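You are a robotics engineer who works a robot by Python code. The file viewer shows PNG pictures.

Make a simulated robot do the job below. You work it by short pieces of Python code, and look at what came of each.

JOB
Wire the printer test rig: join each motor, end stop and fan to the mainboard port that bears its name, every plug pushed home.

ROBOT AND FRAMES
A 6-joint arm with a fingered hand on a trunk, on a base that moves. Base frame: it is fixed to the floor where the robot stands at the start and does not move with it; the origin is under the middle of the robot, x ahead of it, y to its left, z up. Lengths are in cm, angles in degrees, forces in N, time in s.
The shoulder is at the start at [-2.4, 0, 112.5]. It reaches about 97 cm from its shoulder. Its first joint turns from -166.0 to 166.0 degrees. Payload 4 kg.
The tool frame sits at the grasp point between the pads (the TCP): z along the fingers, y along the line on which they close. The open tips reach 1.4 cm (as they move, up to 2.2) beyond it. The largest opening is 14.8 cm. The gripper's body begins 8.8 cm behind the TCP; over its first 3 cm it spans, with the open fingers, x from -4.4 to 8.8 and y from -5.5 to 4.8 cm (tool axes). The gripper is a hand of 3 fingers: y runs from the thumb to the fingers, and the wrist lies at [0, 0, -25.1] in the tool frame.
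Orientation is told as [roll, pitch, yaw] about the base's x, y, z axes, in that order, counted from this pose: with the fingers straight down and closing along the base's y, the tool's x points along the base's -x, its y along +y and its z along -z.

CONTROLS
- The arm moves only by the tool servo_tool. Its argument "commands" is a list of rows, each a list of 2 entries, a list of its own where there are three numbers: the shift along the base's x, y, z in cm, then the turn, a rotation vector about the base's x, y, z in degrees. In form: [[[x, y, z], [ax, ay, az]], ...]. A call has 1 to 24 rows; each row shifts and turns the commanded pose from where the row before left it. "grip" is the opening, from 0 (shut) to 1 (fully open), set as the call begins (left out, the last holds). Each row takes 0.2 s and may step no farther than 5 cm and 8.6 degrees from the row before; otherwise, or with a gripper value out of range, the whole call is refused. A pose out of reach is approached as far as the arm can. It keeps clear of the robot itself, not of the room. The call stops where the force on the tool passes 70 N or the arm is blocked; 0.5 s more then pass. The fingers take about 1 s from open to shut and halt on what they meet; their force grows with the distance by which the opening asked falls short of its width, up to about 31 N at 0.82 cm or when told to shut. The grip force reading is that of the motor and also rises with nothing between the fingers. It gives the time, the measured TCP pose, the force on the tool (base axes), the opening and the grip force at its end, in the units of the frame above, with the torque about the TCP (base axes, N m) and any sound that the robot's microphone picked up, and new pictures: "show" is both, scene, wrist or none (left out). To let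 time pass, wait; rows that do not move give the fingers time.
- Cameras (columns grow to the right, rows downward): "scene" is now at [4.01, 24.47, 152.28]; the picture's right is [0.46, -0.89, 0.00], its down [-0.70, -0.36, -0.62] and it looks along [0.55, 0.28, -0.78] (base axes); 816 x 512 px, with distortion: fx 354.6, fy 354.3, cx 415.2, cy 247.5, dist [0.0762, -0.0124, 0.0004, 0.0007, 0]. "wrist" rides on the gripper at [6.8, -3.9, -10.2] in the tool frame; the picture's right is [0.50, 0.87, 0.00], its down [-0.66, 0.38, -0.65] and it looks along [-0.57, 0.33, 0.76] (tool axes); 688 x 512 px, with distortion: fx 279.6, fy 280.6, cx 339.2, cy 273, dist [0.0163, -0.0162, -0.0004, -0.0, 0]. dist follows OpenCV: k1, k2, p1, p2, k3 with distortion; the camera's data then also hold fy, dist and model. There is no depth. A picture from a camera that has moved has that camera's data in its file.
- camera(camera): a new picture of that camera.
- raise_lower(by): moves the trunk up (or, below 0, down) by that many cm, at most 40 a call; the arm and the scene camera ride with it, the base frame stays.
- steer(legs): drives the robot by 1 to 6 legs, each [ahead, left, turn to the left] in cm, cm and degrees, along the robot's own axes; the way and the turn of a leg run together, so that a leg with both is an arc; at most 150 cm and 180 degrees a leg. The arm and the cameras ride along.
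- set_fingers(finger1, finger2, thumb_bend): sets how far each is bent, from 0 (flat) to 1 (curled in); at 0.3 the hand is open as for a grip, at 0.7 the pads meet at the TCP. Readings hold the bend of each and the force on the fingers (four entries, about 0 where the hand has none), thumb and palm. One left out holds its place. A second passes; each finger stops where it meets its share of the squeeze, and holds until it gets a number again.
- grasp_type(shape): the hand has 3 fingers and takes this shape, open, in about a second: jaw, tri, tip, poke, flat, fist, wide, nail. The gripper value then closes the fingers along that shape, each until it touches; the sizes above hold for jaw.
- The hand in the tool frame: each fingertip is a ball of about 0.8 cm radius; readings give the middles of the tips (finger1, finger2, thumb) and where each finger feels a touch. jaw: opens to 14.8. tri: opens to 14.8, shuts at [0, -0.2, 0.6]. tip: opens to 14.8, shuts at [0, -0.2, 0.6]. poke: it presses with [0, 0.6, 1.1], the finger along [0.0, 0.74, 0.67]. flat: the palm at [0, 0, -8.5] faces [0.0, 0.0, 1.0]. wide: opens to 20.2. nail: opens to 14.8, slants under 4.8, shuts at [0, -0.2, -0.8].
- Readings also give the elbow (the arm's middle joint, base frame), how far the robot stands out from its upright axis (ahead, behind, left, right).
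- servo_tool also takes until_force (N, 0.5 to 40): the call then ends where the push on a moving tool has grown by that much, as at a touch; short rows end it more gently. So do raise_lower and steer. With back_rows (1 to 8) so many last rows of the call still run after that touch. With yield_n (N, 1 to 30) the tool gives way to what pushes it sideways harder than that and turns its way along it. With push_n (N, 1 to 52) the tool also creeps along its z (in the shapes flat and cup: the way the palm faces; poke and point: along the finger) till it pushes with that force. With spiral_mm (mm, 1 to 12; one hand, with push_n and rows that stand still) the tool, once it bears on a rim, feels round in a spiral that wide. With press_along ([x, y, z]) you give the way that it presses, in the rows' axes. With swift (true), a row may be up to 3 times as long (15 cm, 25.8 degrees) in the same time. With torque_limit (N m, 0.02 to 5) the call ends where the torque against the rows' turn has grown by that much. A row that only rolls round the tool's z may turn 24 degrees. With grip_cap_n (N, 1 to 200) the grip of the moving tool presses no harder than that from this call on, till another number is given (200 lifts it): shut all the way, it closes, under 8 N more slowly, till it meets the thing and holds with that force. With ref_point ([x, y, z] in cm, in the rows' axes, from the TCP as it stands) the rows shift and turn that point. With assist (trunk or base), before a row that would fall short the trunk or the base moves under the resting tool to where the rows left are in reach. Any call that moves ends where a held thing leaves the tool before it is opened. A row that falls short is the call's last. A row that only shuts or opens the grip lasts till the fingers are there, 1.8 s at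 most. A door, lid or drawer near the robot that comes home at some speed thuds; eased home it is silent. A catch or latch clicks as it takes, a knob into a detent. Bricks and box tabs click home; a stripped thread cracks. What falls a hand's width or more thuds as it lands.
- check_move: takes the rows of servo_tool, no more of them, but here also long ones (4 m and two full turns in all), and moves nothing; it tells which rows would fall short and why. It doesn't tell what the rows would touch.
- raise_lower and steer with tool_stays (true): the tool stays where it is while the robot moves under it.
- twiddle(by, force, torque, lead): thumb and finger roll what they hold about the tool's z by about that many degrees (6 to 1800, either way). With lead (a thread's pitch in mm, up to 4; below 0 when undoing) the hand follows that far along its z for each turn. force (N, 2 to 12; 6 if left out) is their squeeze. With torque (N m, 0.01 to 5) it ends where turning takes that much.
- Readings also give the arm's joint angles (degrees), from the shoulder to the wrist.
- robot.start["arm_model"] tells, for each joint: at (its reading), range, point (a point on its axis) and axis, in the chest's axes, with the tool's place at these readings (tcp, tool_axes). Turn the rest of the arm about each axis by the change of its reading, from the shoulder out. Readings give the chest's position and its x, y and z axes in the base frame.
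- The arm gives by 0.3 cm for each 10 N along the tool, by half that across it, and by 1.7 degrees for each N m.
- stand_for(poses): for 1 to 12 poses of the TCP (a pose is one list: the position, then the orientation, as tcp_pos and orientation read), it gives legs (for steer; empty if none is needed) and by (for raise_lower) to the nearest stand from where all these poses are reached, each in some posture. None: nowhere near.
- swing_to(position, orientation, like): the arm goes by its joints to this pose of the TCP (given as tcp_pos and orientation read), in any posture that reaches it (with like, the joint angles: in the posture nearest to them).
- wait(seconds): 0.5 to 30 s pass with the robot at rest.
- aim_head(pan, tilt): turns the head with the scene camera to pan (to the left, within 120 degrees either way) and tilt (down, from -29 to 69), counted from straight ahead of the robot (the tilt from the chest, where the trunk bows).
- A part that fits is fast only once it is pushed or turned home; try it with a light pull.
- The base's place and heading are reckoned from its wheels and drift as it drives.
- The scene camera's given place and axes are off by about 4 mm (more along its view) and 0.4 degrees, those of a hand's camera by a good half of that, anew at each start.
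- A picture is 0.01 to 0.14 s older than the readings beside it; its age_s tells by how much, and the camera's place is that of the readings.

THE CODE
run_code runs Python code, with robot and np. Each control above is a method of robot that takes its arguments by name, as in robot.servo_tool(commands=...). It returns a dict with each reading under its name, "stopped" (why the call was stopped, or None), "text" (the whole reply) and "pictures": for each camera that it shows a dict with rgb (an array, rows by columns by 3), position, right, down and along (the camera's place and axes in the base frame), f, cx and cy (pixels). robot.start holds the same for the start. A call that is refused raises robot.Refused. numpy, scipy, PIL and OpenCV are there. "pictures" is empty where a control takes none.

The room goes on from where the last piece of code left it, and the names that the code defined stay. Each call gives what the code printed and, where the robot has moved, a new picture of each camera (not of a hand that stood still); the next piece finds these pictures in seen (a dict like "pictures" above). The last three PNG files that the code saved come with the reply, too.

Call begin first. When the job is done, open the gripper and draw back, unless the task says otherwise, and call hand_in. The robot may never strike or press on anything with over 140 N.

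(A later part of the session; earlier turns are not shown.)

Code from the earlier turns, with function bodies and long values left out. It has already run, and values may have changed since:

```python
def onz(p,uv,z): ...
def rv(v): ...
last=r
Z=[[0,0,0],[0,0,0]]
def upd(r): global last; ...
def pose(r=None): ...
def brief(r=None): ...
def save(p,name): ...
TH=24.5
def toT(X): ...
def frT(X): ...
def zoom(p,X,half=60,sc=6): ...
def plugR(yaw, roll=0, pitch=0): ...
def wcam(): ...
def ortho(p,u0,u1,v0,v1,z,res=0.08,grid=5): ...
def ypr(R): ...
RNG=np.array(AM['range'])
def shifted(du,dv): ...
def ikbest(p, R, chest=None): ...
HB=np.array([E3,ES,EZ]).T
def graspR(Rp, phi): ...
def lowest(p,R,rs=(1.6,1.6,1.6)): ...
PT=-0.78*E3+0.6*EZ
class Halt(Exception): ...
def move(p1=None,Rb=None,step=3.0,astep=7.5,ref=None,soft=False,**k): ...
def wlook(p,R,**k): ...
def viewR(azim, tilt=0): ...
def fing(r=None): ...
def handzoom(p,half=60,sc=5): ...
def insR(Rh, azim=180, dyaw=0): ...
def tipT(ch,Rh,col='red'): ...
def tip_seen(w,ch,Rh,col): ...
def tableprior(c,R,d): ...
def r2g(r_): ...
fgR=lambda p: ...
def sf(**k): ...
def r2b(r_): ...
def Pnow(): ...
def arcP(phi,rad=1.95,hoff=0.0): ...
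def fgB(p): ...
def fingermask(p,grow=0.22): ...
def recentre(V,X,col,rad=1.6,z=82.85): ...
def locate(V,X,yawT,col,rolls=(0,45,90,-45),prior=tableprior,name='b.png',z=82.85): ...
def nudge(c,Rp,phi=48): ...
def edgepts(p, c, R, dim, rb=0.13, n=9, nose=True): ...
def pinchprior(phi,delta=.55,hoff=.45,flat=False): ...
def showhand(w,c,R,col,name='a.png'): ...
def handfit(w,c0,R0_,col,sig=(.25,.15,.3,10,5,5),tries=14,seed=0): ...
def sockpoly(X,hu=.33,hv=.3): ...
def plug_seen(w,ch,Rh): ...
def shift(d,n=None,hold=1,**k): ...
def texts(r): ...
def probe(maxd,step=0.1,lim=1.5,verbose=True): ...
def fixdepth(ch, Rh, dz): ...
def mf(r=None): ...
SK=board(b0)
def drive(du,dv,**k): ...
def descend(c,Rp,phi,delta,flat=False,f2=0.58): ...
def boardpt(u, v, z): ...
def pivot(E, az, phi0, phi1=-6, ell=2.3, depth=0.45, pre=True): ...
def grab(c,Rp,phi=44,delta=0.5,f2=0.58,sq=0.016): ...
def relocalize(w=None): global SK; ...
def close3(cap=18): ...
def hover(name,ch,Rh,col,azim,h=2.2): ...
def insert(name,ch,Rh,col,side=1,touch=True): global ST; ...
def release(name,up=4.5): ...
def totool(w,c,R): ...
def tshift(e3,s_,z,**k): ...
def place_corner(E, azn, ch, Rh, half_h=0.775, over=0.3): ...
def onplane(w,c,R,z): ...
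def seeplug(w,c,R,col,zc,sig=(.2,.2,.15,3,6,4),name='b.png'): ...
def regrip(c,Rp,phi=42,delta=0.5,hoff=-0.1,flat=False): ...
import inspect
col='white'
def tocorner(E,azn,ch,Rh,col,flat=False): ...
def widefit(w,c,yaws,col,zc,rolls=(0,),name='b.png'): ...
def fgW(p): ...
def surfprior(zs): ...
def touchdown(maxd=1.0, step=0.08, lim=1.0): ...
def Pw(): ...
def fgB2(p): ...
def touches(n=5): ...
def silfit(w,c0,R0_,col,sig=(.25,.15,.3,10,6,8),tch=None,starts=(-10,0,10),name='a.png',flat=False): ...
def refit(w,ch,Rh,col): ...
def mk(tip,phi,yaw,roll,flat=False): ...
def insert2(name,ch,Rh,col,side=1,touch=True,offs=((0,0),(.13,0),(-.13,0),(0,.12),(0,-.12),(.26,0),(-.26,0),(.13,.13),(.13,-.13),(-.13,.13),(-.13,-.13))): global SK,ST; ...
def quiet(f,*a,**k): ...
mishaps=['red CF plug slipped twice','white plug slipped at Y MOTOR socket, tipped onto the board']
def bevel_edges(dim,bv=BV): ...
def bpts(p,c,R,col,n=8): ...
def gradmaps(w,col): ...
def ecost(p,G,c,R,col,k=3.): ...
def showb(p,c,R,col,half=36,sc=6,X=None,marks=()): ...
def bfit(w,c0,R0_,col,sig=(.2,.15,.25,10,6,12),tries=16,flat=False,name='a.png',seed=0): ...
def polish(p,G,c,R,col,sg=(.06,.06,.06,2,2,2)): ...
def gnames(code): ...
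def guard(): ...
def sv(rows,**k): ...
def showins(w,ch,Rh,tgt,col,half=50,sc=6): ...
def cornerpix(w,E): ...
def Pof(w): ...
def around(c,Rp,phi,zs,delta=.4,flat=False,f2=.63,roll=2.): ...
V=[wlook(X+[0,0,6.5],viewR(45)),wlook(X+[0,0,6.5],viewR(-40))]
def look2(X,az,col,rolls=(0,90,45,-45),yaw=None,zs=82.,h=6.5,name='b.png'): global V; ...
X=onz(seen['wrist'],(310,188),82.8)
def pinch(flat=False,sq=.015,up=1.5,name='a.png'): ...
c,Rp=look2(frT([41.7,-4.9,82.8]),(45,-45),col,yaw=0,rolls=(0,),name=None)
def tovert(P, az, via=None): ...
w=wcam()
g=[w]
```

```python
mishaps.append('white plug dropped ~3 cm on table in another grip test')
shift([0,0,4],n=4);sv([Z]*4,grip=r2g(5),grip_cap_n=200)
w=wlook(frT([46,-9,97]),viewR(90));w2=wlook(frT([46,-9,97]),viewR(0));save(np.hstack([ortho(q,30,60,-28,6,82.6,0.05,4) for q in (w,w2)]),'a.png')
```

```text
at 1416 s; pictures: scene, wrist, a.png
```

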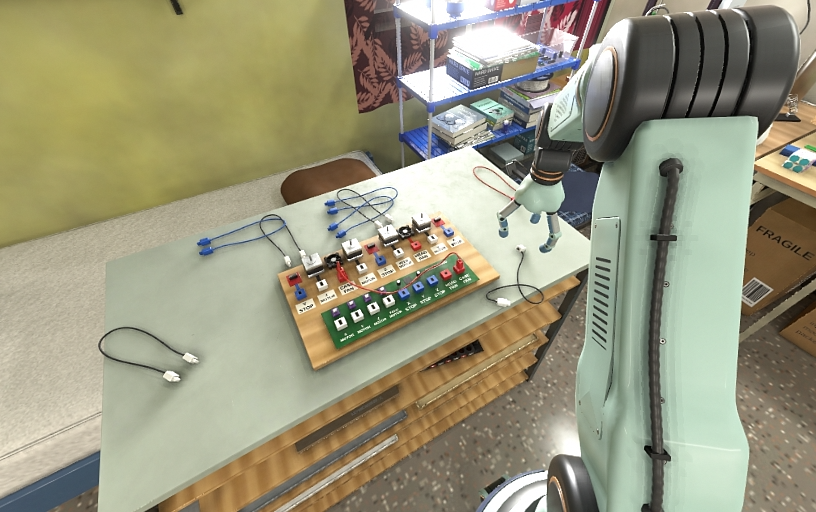

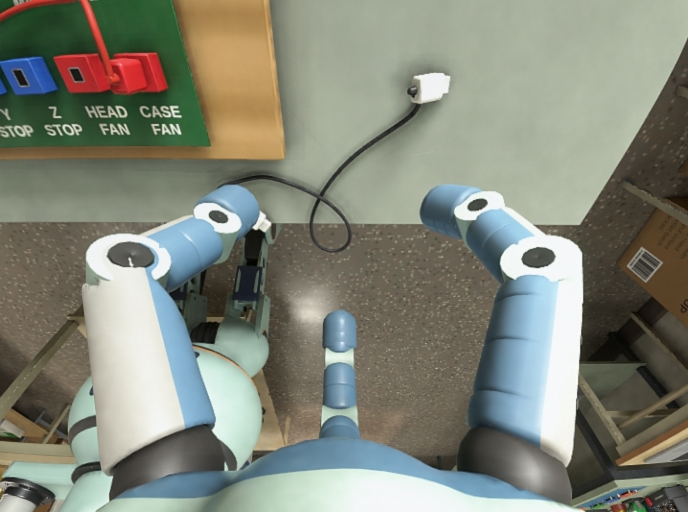

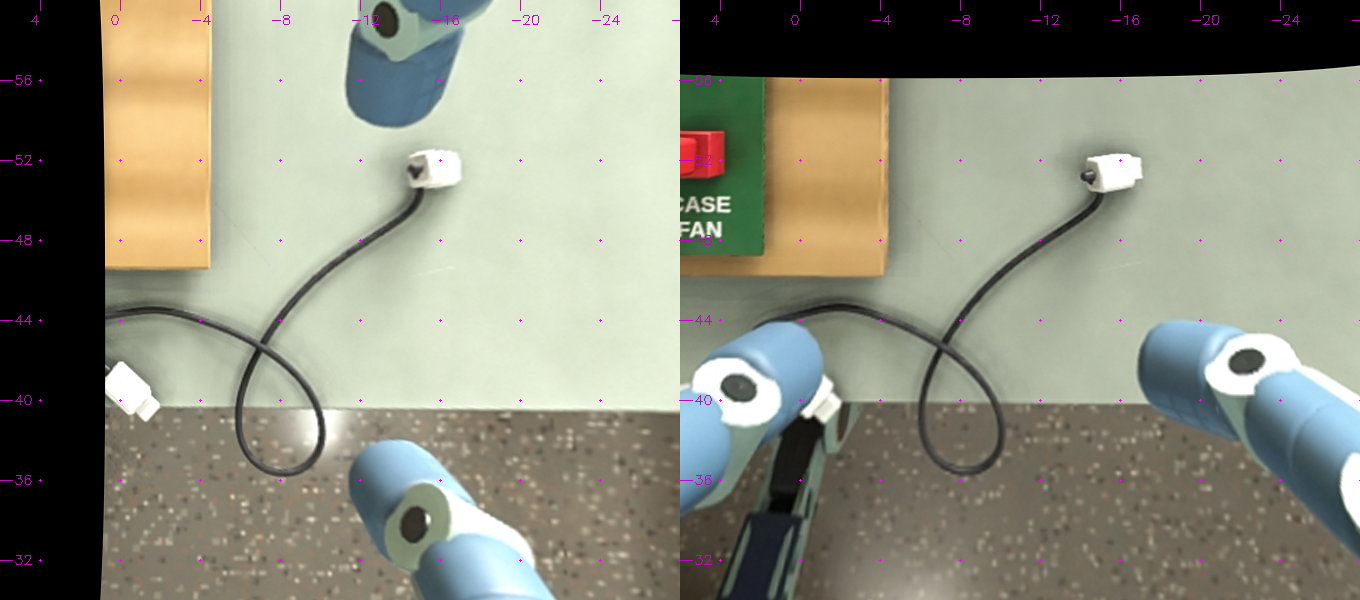

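```python
cB,RB=look2(frT([51.4,-15.7,83.2]),(0,90),col,yaw=275,rolls=(0,90,45,-45),name='a.png',h=6.5)
VB=V
cA,RA=look2(frT([40.6,-.4,82.6]),(90,0),col,yaw=222,rolls=(0,90),name='b.png',h=7)
save(np.hstack([zoom(q,cB,45,5)[0] for q in VB]),'c.png')
```

```text
plug [ 51.58 -15.43  83.02] ypr [-85.77  26.81  85.4 ] [(-94, 0.171), (85, 0.171), (36, 0.275), (36, 0.275)]
plug [40.07 -0.69 82.63] ypr [-146.86   -2.25  -85.82] [(94, 0.499), (-1, 0.564)]
at 1425 s; pictures: scene, wrist, a.png, b.png, c.png
```

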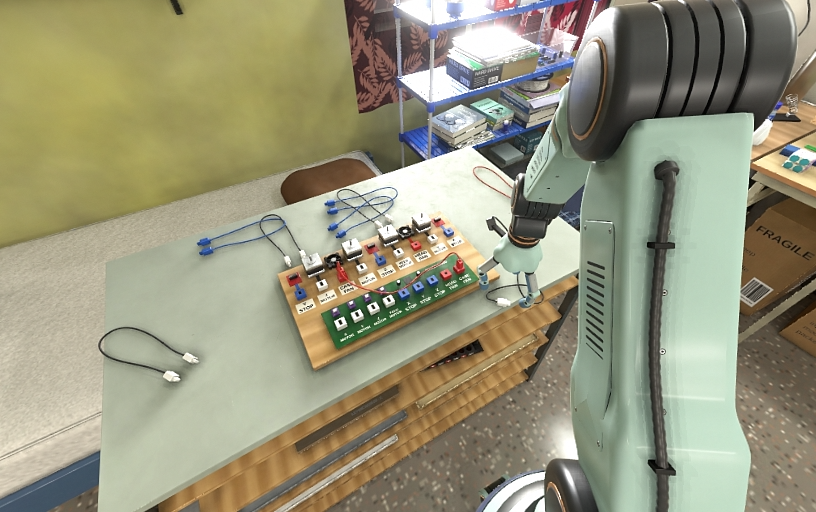

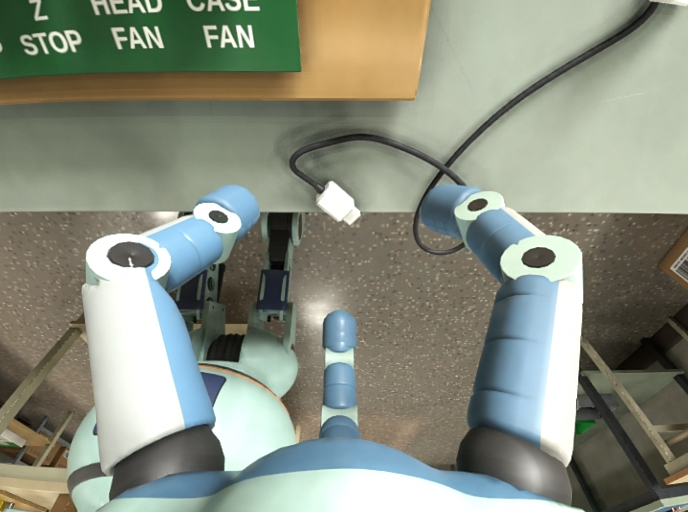

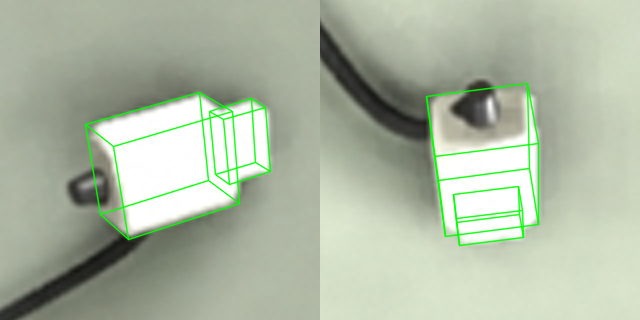

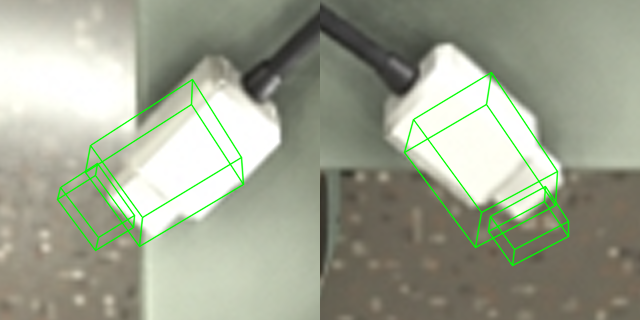

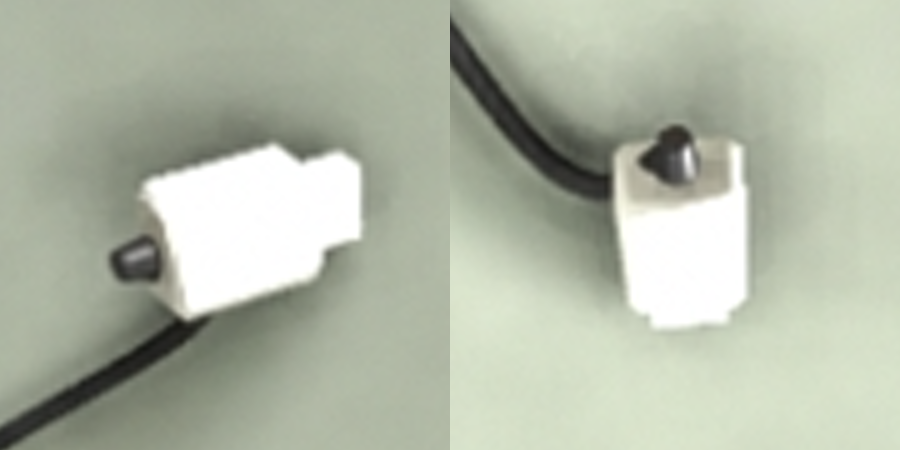

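```python
sv([Z]*5,grip=r2g(1.15),grip_cap_n=200)
move(frT([36.3,-1.2,88]),viewR(0));move(frT([36.3,-1.2,83.65]),step=1)
r=sv([[frT([.3,0,0]).tolist(),[0,0,0]]]*15+[Z],until_force=2.5);print(r['stopped'],toT(pose()[0]))
shift(frT([-1,0,.5]));shift([0,0,4],n=3);sv([Z]*4,grip=r2g(4.5))
w=wcam()
cB,RB=look2(cB,(0,90),col,yaw=275,rolls=(90,),name='a.png',h=6.5);save(ortho(w,34,50,-10,8,82.6,0.04,4),'b.png')
```

```text
None [40.67 -1.46 83.6 ]
plug [ 51.55 -15.34  82.99] ypr [-85.21  25.9   88.62] [(88, 0.164)]
at 1441 s; pictures: scene, wrist, a.png, b.png
```

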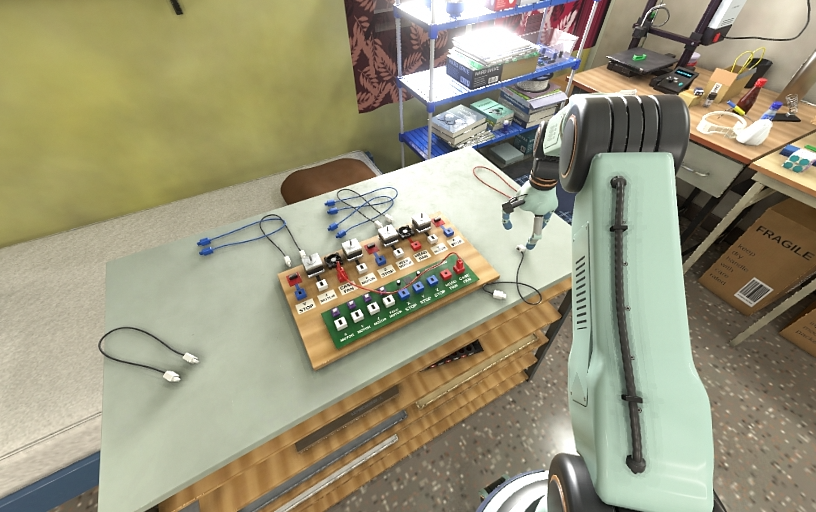

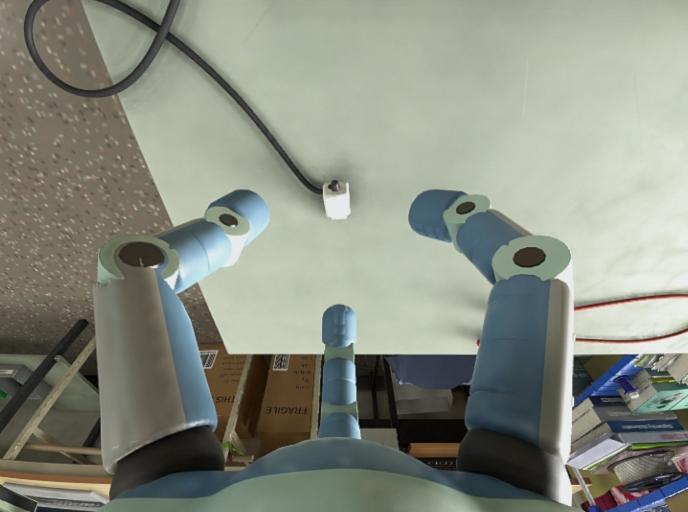

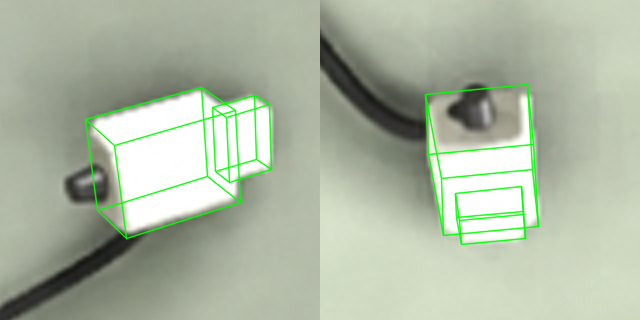

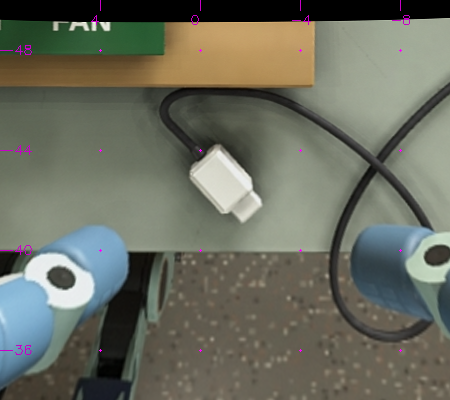

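```python
def pinch(flat=False,sq=.014,up=1.5,name='a.png'):
    bc=0.649 if flat else 0.665;g=[wcam()]
    sf(finger1=bc,thumb_bend=bc)
    sf(finger1=bc+sq-.001,thumb_bend=bc+sq+.001);g.append(wcam())
    r=sv([[[0,0,.2],[0,0,0]]]*2+[[[0,0,(up-.4)/3],[0,0,0]]]*3+[Z]);fing();g.append(wcam())
    if name: save(np.hstack([handzoom(q,36,4) for q in g]),name)
    if r['stopped'] or min(r['finger forces'][0],r['finger forces'][4])<2: raise Halt('not held %s'%r['stopped'])
R=graspR(plugR(TH+ypr(RB)[0]),47);print(lowest(cB-R@PT,R),ikbest(cB,R))
w=around(cB,RB,47,82.0,delta=.35,flat=True,f2=.63);pinch(flat=True,sq=.015,up=2.5)
w=wcam();ch,Rh=bfit(w,*pinchprior(21,delta=.45,hoff=-.15,flat=True),col,sig=(.25,.15,.25,5,5,6),tries=20,flat=True,name='b.png')
```

```text
{'f1': np.float64(82.02), 'f2': np.float64(83.66), 'th': np.float64(82.02), 'body': np.float64(87.93), 'cam': np.float64(85.07)} (array([ 24.,  49.,   0.,  97., -85.,  34.,  78.]), True)
touch 0.48 2.08 P [0.04 0.09 0.98] [0.4, 0.0, 0.0, 0.0, 0.6, 0.1]
tips(e3,s,z) [[-0.71, -1.46, 0.65], [2.0, 0.06, 0.58], [-0.82, 1.27, 0.62]] touch [[-0.85, -0.78, 0.59], None, [-0.67, 0.74, 0.66]] ff [6.7, 0.1, 0.0, 0.1, 6.8, 0.1] gf 6.5 F [-0.4, 0.2, -0.1]
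bfit {'c': [-0.28, -0.21, 0.6], 'phi': 16.8, 'yaw': -4.3, 'roll': -2.0} tip [ 0.25 -0.34  2.37] [(-35, 17, -4, -2), (-35, 16, -4, -2), (-35, 17, -5, -1), (-34, 18, -6, 0)]
at 1457 s; pictures: scene, wrist, a.png, b.png
```

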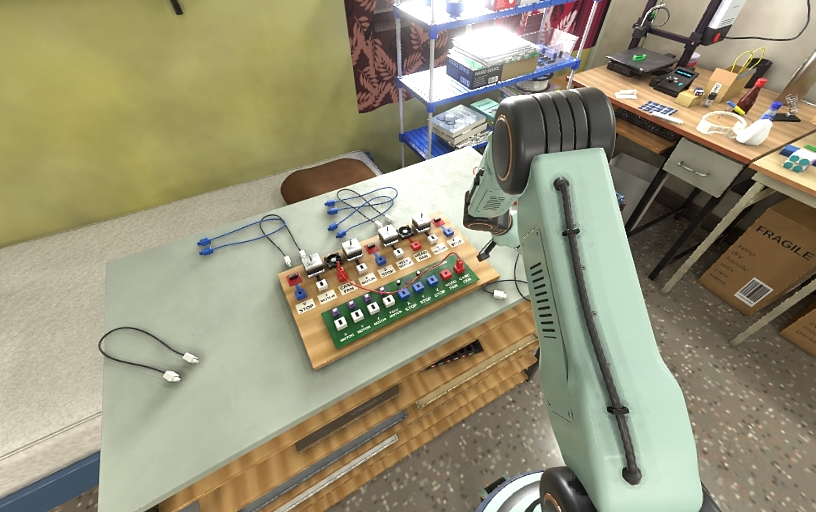

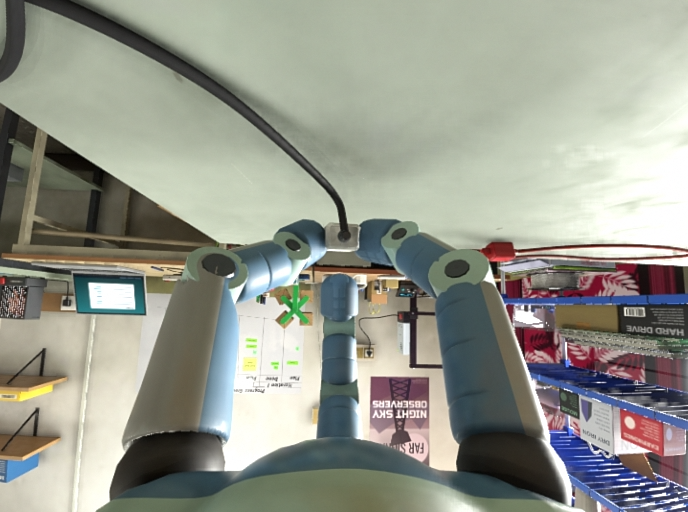

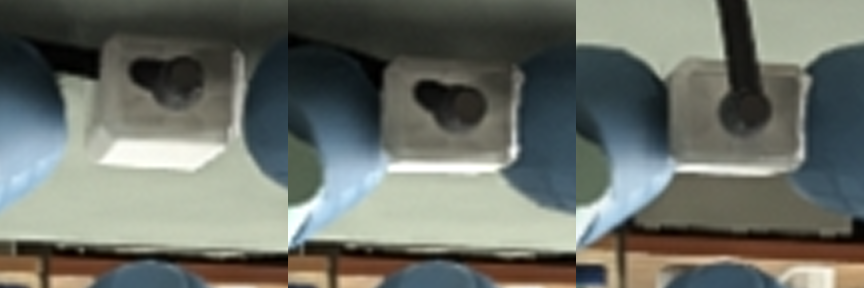

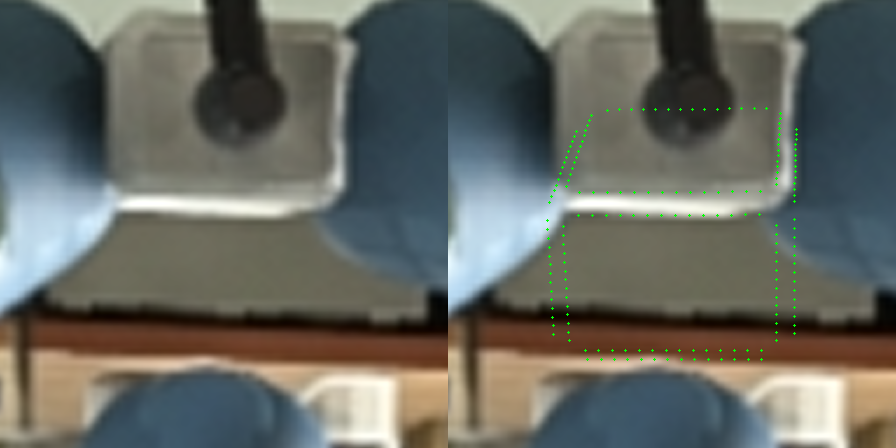

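```python
def pivot2(E,az,phi0,phi1=5,ell=2.3,depth=0.38,lean=5,name='b.png'):
    Rw=viewR(az,lean);n=frT([np.cos(np.radians(az)),np.sin(np.radians(az)),0]);Pt=Pnow();k=np.array([0,0,1.])
    a0,a1=np.radians(phi0+lean),np.radians(phi1+lean)
    P=E+n*(ell*np.sin(a0)+1.0)+k*(ell*np.cos(a0)-depth)
    move(P+k*2.5+n*.5-Rw@Pt,Rw,step=1.5,astep=5);move(P-Rw@Pt,Rw,step=.7);g=[wcam()]
    for i in range(20):
        r=sv([[(-n*.1).tolist(),[0,0,0]],Z,Z,Z])
        if np.array(r['mean force'])@n>.6: break
    else: raise Halt('no wall')
    print('wall at',round(float((Pw()-E)@n),2),'expected',round(ell*np.sin(a0),2))
    N=int(np.ceil((phi0-phi1)/7));ph=np.linspace(a0,a1,N+1);out=[]
    for a,b in zip(ph,ph[1:]):
        d=ell*(n*(np.sin(b)-np.sin(a))+k*(np.cos(b)-np.cos(a)))
        r=sv([[(d/2).tolist(),[0,0,0]]]*2+[Z]*2)
        if r['stopped']: raise Halt(r['stopped'])
        F=np.array(r['mean force']);out.append((round(float(F@n),1),round(float(F[2]),1),r['finger forces'][0]))
        if np.linalg.norm(F)>6: print('abort');break
    print(out);g.append(wcam());shift(n*1.5+k*.3,n=3);shift(n*2.5+k*1,n=2);g.append(wcam());fing()
    if name: save(np.hstack([handzoom(q,40,4) for q in g]),name)
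    return g[-1]
shift([0,0,2.5],n=3);move(frT([51,-12,89]),viewR(120),ref=PT,step=1.5,astep=6)
drive(2,-13,tool_stays=True)
move(frT([52,-9,89]),viewR(200),step=1.5,astep=6);move(frT([52,-9,89]),viewR(270),step=1.5,astep=6);w=quiet(relocalize);w=relocalize();brief()
w=pivot2(boardpt(52,-4.3,83.8),270,39,phi1=7)
ch,Rh=bfit(w,*pinchprior(15,delta=.45,hoff=.35,flat=True),col,sig=(.2,.15,.25,6,5,8),tries=20,flat=True)
```

```text
base [ 7.59 10.58] 23.9 None
Traceback (most recent call last):
  File "code170", line 23, in <module>
    move(frT([52,-9,89]),viewR(200),step=1.5,astep=6);move(frT([52,-9,89]),viewR(270),step=1.5,astep=6);w=quiet(relocalize);w=relocalize();brief()
                                                      ~~~~^^^^^^^^^^^^^^^^^^^^^^^^^^^^^^^^^^^^^^^^^^^^^
  File "code22", line 39, in move
    raise Halt('infeasible %s'%why)
Halt: infeasible [('joint', 6, array([  22.,   33.,    0.,  102.,    5.,   38., -176.])), ('joint', 6, array([ 22.,  33.,   0., 102.,   5.,  38., 172.]))]
at 1467 s; pictures: scene, wrist
```

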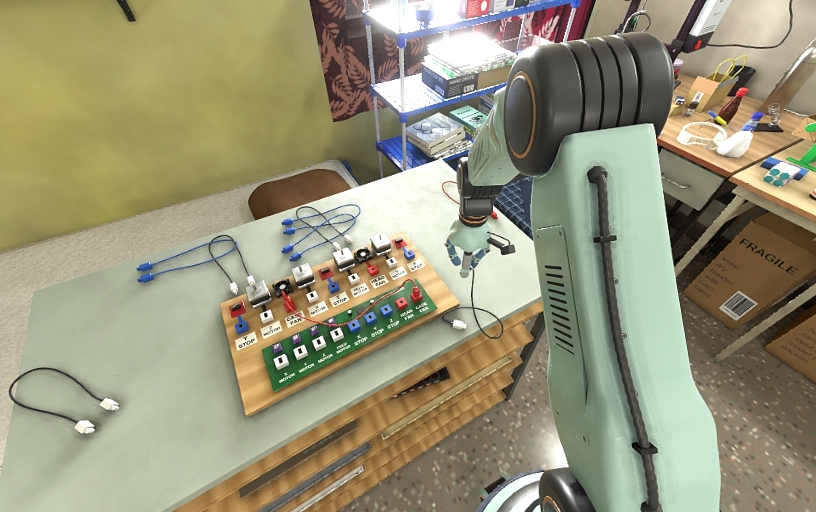

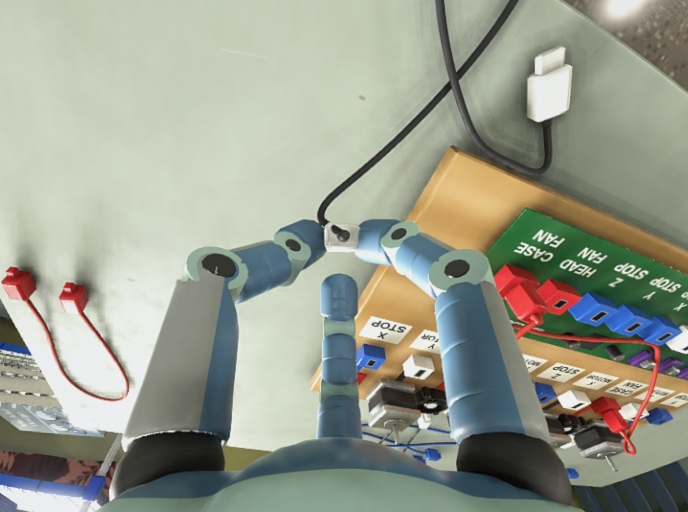

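```python
drive(0,-13,tool_stays=True)
move(frT([52,-9,89]),viewR(270),step=1.5,astep=6);w=quiet(relocalize);w=relocalize();brief()
w=pivot2(boardpt(52,-4.3,83.8),270,39,phi1=7)
ch,Rh=bfit(w,*pinchprior(15,delta=.45,hoff=.35,flat=True),col,sig=(.2,.15,.25,6,5,8),tries=20,flat=True)
```

```text
base [ 7.2  -1.83] 23.7 None
few holes []
t 1472.7 p [51.11, 13.46, 89.11] o [0.0, 0.0, 84.6] F [-0.1, 0.0, -0.8] w 1.23 ff [6.5, 0.1, 0.0, 0.0, 6.4, 0.0] J [8.0, 28.5, 0.0, 109.5, 1.9, 34.4, -160.1]  
wall at 1.26 expected 1.6
[(1.5, -0.1, 6.6), (1.5, 0.1, 6.6), (1.4, -0.7, 6.5), (1.6, -0.2, 6.6), (1.6, 0.1, 6.6)]
tips(e3,s,z) [[-0.81, -1.37, 0.7], [2.0, 0.06, 0.58], [-0.82, 1.27, 0.62]] touch [[-0.77, -0.8, 0.63], None, [-0.82, 0.82, 0.66]] ff [6.4, 0.1, 0.0, 0.1, 6.4, 0.0] gf 6.5 F [-0.4, 0.4, 0.2]
bfit {'c': [-1.04, -0.01, 1.08], 'phi': 14.2, 'yaw': 2.4, 'roll': -2.8} tip [-0.58  0.07  2.87] [(-52, 14, 2, -3), (-51, 14, 2, -3), (-51, 14, 2, -3), (-51, 14, 2, -3)]
at 1494 s; pictures: scene, wrist, b.png, a.png
```

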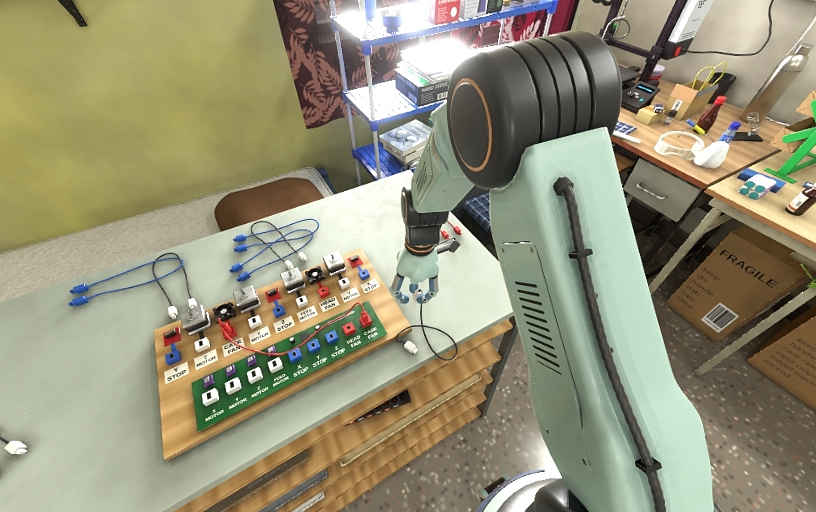

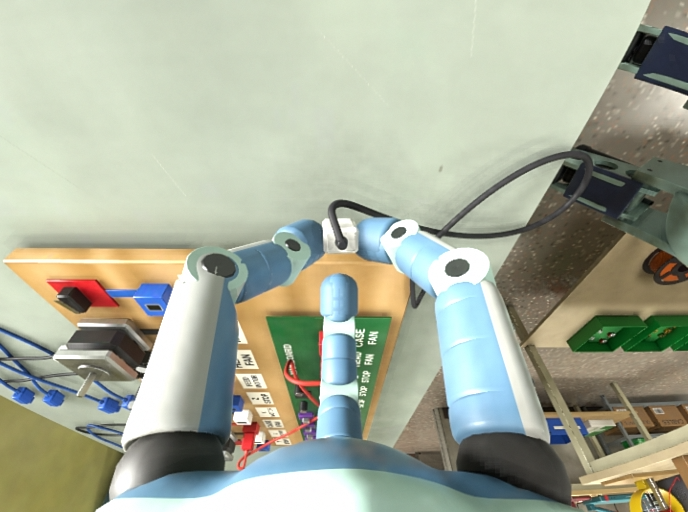

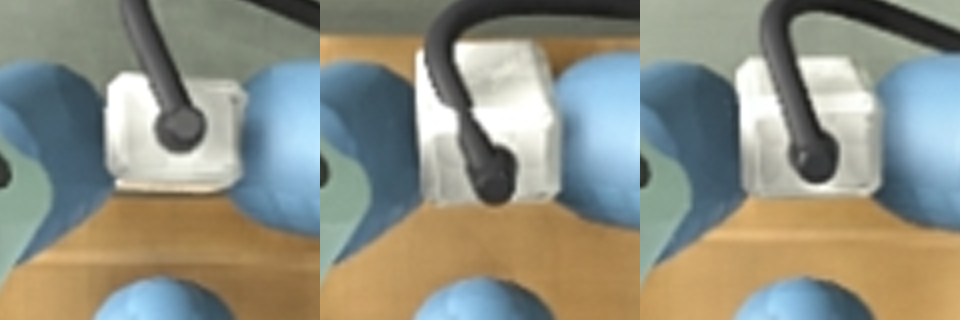

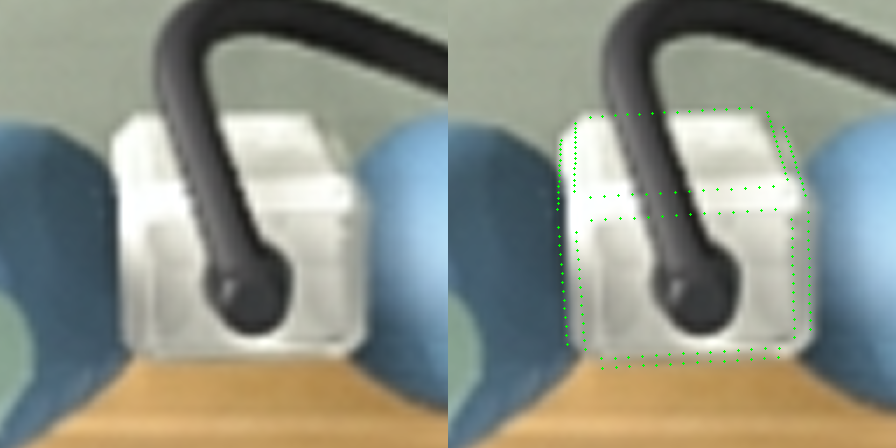

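```python
ch,Rh=mk([-0.57,0.07,2.85],15,2.2,-1.5,flat=True)
def upr(Rh,flat): return Rh@rv([-90,0,0]) if flat else Rh
Ri=insR(upr(Rh,True),90);move(frT([53,-12,82.6])-Ri@tipT(ch,Rh,col),Ri,step=.6,astep=3);g=[wcam()];brief()
for i in range(18):
    r=sv([[[0,0,-.06],[0,0,0]],Z,Z,Z]);F=mf()
    if F[2]>.4: print(i,F,r['finger forces'],(np.array(r['fingertips'])@HB)[0].round(2),toT(tip_seen(wcam(),ch,Rh,col)))
    if F[2]>3: break
g.append(wcam());shift([0,0,1.5],n=3,hold=2);g.append(wcam());fing();save(np.hstack([handzoom(q,36,5) for q in g]),'b.png')
```

```text
t 1496.1 p [52.65, 12.4, 85.11] o [-5.7, 14.4, 82.3] F [0.7, -0.1, 0.0] w 1.23 ff [6.4, 0.0, 0.1, 0.0, 6.3, 0.0] J [1.8, 35.9, 0.0, 105.7, -26.5, 35.9, -128.6]  
10 [0.03 0.15 1.95] [6.9, 0.0, 0.1, 0.0, 7.1, 0.0] [-0.81 -1.37  0.7 ] [ 52.88 -11.82  81.93]
11 [0.5  0.53 2.16] [3.2, 0.0, 0.1, 0.1, 3.6, 0.1] [-0.78 -1.48  0.58] [ 52.95 -11.97  81.85]
12 [-0.13  0.43  2.12] [4.5, 0.0, 0.1, 0.0, 4.5, 0.1] [-0.98 -1.43  0.64] [ 52.85 -11.91  81.82]
13 [0.13 0.12 0.43] [4.4, 0.0, 0.0, 0.0, 4.5, 0.0] [-0.98 -1.43  0.64] [ 52.92 -11.8   81.81]
14 [ 0.05 -0.03  1.63] [4.6, 0.0, 0.0, 0.1, 4.6, 0.0] [-0.98 -1.43  0.64] [ 52.93 -11.78  81.77]
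15 [0.21 0.24 2.3 ] [4.7, 0.0, 0.0, 0.0, 4.9, 0.0] [-0.98 -1.43  0.64] [ 52.93 -11.79  81.75]
16 [0.01 0.5  1.55] [2.2, 0.1, 0.0, 0.0, 2.2, 0.0] [-0.55 -1.24  0.72] [ 52.81 -11.89  81.65]
tips(e3,s,z) [[-0.63, -1.21, 0.5], [2.0, 0.06, 0.58], [-0.8, 1.39, 0.38]] touch [[-0.76, -0.7, 0.5], None, [-0.65, 0.8, 0.45]] ff [3.1, 0.1, 0.0, 0.0, 3.0, 0.0] gf 3.2 F [-0.1, -0.1, 0.1]
at 1514 s; pictures: scene, wrist, b.png
```

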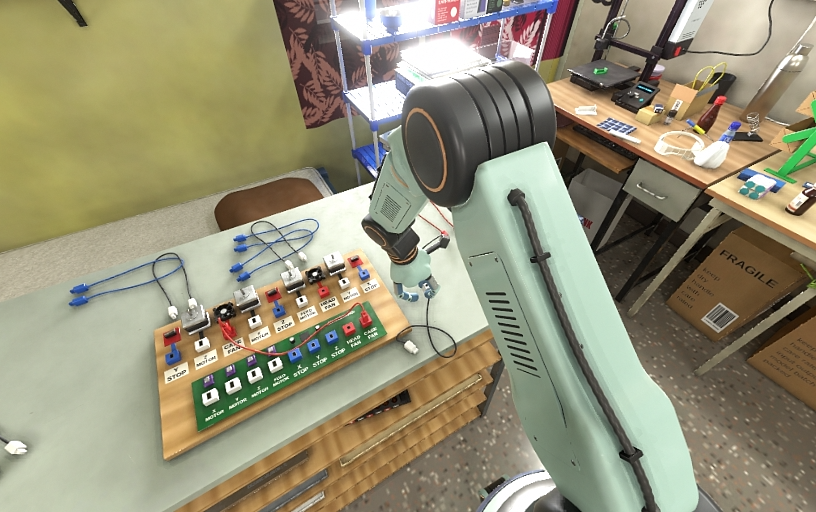

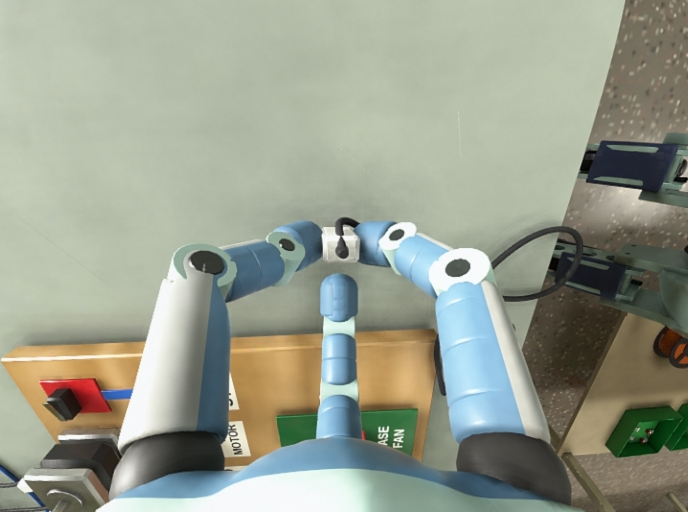

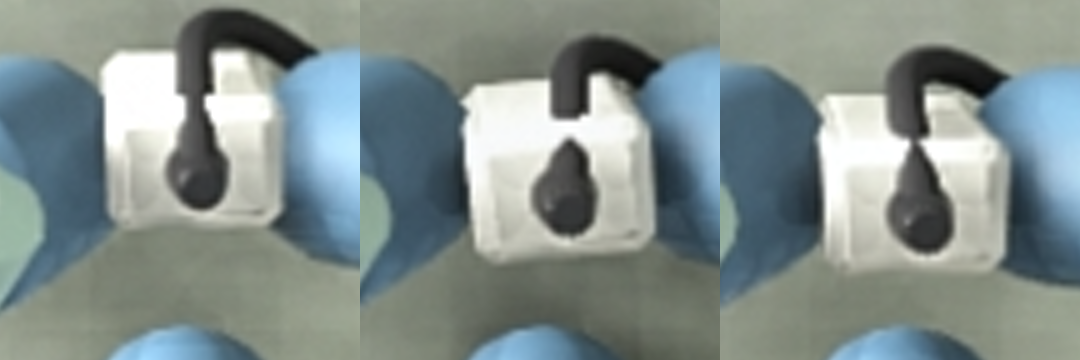

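```python
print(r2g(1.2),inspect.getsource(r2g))
shift([0,0,-1.0],n=3,hold=1);g=[wcam()]
sv([Z]*5,grip=r2g(1.25),grip_cap_n=200);fing();g.append(wcam());upd(robot.wait(seconds=3));fing();g.append(wcam())
save(np.hstack([handzoom(q,36,5) for q in g]),'b.png')
```

```text
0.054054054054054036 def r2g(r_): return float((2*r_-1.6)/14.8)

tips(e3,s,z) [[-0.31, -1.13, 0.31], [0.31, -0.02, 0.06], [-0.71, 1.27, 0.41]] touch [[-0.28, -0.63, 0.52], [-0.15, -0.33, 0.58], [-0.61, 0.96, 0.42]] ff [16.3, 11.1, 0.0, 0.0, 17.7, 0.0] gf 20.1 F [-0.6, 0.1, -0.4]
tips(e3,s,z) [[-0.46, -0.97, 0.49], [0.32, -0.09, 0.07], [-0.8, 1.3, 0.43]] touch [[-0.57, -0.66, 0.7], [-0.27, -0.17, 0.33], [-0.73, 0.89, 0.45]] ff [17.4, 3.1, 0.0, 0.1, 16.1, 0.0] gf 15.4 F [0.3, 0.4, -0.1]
at 1520 s; pictures: scene, wrist, b.png
```

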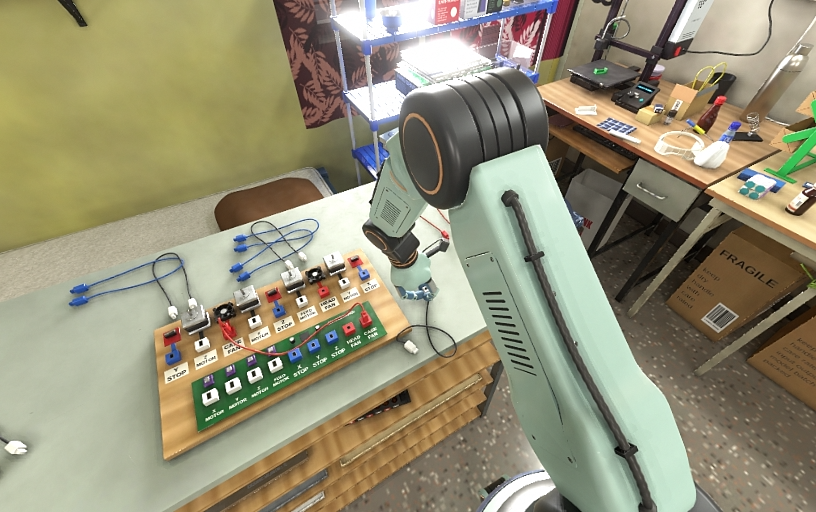

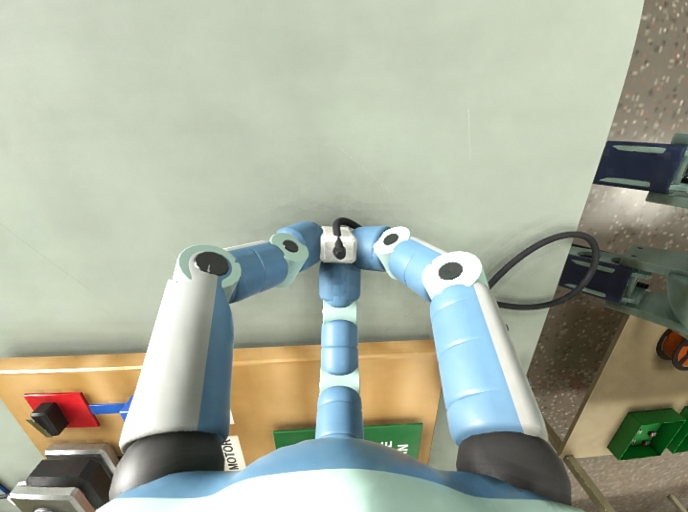

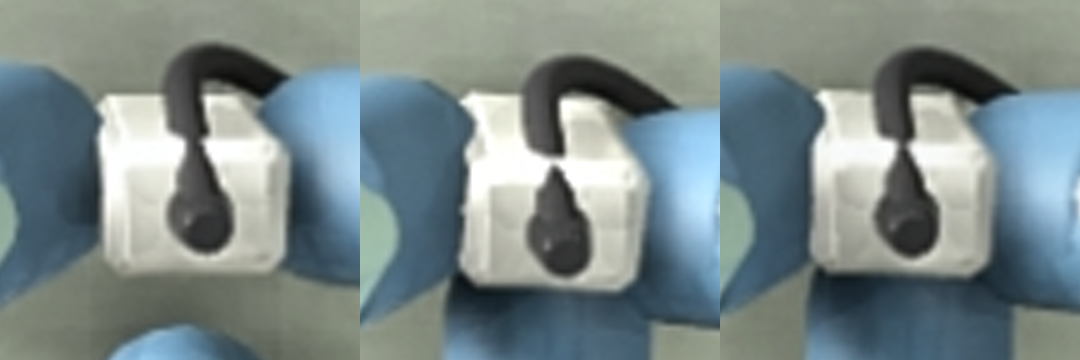

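```python
w=wcam();ch,Rh=bfit(w,*mk([-.45,.1,2.5],17,3,0,flat=True),col,sig=(.25,.15,.25,5,5,6),tries=20,flat=True)
Ri=insR(upr(Rh,True),90);move(frT([53,-12,82.4])-Ri@tipT(ch,Rh,col),Ri,step=.6,astep=3);g=[wcam()]
for i in range(18):
    r=sv([[[0,0,-.08],[0,0,0]],Z,Z,Z]);F=mf()
    if F[2]>.4: print(i,F,r['finger forces'],(np.array(r['fingertips'])@HB)[0].round(2),toT(tip_seen(wcam(),ch,Rh,col)))
    if F[2]>11: break
g.append(wcam());shift([0,0,1.5],n=3,hold=2);g.append(wcam());fing();save(np.hstack([handzoom(q,36,5) for q in g]),'b.png')
```

```text
bfit {'c': [-0.98, 0.08, 0.41], 'phi': 18.8, 'yaw': 1.3, 'roll': 4.3} tip [-0.39  0.13  2.16] [(-43, 19, 1, 4), (-43, 18, 2, 5), (-43, 19, 1, 4), (-42, 17, 4, 0)]
3 [-0.37 -0.16  1.4 ] [22.6, 5.3, 0.0, 0.0, 22.1, 0.1] [-0.36 -1.04  0.48] [ 52.86 -12.18  82.19]
4 [-0.6   0.63  4.16] [24.9, 6.8, 0.1, 0.0, 24.2, 0.1] [-0.36 -1.04  0.48] [ 52.95 -12.11  82.17]
5 [-2.05  0.93  5.09] [25.3, 7.0, 0.0, 0.0, 23.4, 0.1] [-0.36 -1.04  0.48] [ 52.99 -12.1   82.18]
6 [-0.99  0.36  7.52] [24.7, 6.8, 0.0, 0.1, 23.6, 0.0] [-0.36 -1.04  0.48] [ 52.98 -12.07  82.16]
7 [-1.3   0.25  7.08] [26.2, 6.6, 0.1, 0.1, 24.7, 0.0] [-0.36 -1.04  0.48] [ 52.98 -12.07  82.16]
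8 [-0.77 -0.24  7.68] [27.3, 7.1, 0.1, 0.0, 26.1, 0.1] [-0.36 -1.04  0.48] [ 52.95 -12.    82.15]
9 [-0.97 -0.27  9.97] [28.2, 6.9, 0.0, 0.0, 27.2, 0.1] [-0.49 -1.02  0.53] [ 52.96 -11.98  82.13]
10 [-1.49 -1.15 11.89] [29.2, 6.1, 0.0, 0.0, 27.2, 0.1] [-0.49 -1.02  0.53] [ 52.97 -12.08  82.11]
tips(e3,s,z) [[-0.54, -1.09, 0.57], [0.29, -0.05, 0.03], [-0.75, 1.24, 0.43]] touch [[-0.53, -0.65, 0.69], [-0.26, -0.15, 0.38], [-0.71, 1.0, 0.41]] ff [26.9, 5.3, 0.1, 0.0, 25.9, 0.0] gf 25.3 F [0.3, 0.3, 1.1]
at 1536 s; pictures: scene, wrist, a.png, b.png
```

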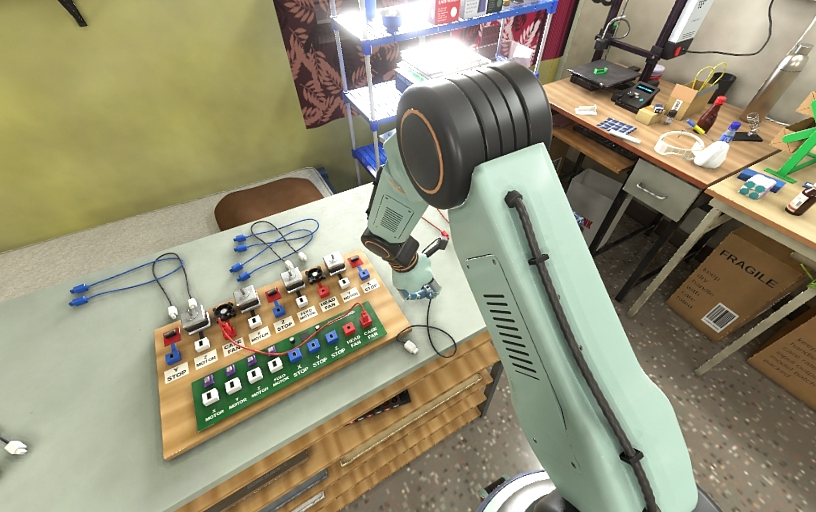

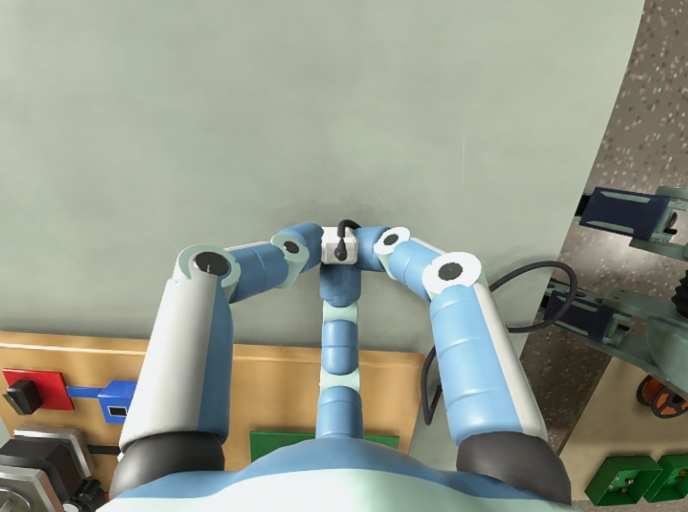

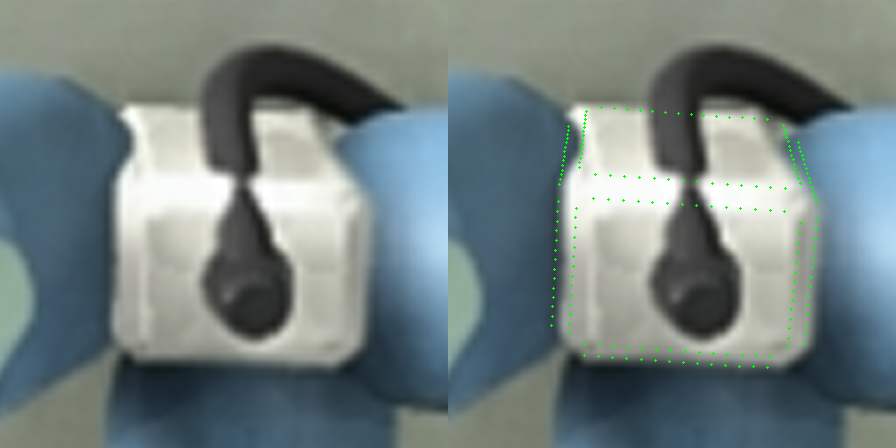

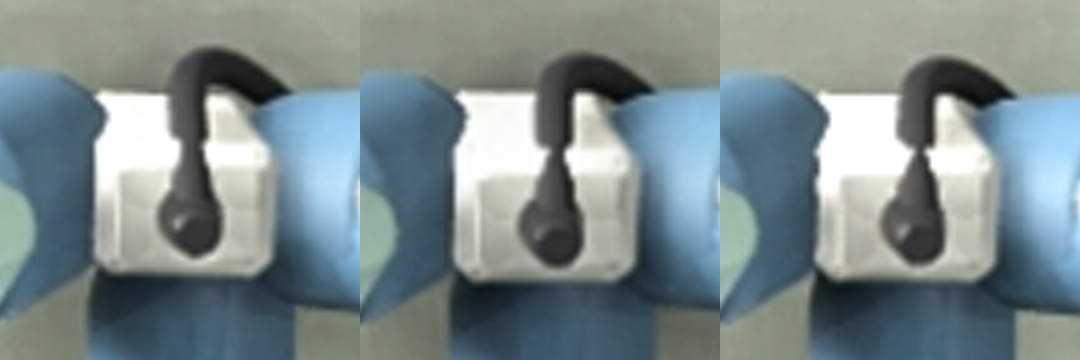

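```python
def hover(name,ch,Rh,col,azim,h=2.0,flat=False,name_='b.png'):
    Ri=insR(upr(Rh,flat),azim);tgt=frT(SK[name])
    p=tgt+[0,0,h]-Ri@tipT(ch,Rh,col);p0=pose()[0]
    if p0[2]<p[2]+3: move([p0[0],p0[1],p[2]+3],step=1.5)
    move(p+[0,0,3],Ri,step=1.5,astep=6);quiet(relocalize);tgt=frT(SK[name]);p=tgt+[0,0,h]-Ri@tipT(ch,Rh,col);move(p,step=.8)
    w=relocalize();tgt=frT(SK[name]);err=tip_seen(w,ch,Rh,col)-tgt;print('tip-hole',toT(err),last['joint angles'])
    if name_: save(np.hstack([zoom(w,plug_seen(w,ch,Rh)[0],50,5)[0],showins(w,ch,Rh,tgt,col,50,5)]),name_)
    return err
ch,Rh=mk([-.39,.13,2.16],18.5,2.2,1.5,flat=True);ch=fixdepth(ch,Rh,-.17)
move(frT([54,-10,93]),step=1.5)
hover('dYM',ch,Rh,col,90,flat=True)
```

```text
board [-0.05  0.16 -0.04 -0.01] ['pHF', 'dXS'] rms px 0.01
tip-hole [ 0.11 -0.24  2.07] [-14.2, 47.7, 0.0, 71.7, -21.9, 61.2, -126.1]
at 1542 s; pictures: scene, wrist, b.png
```

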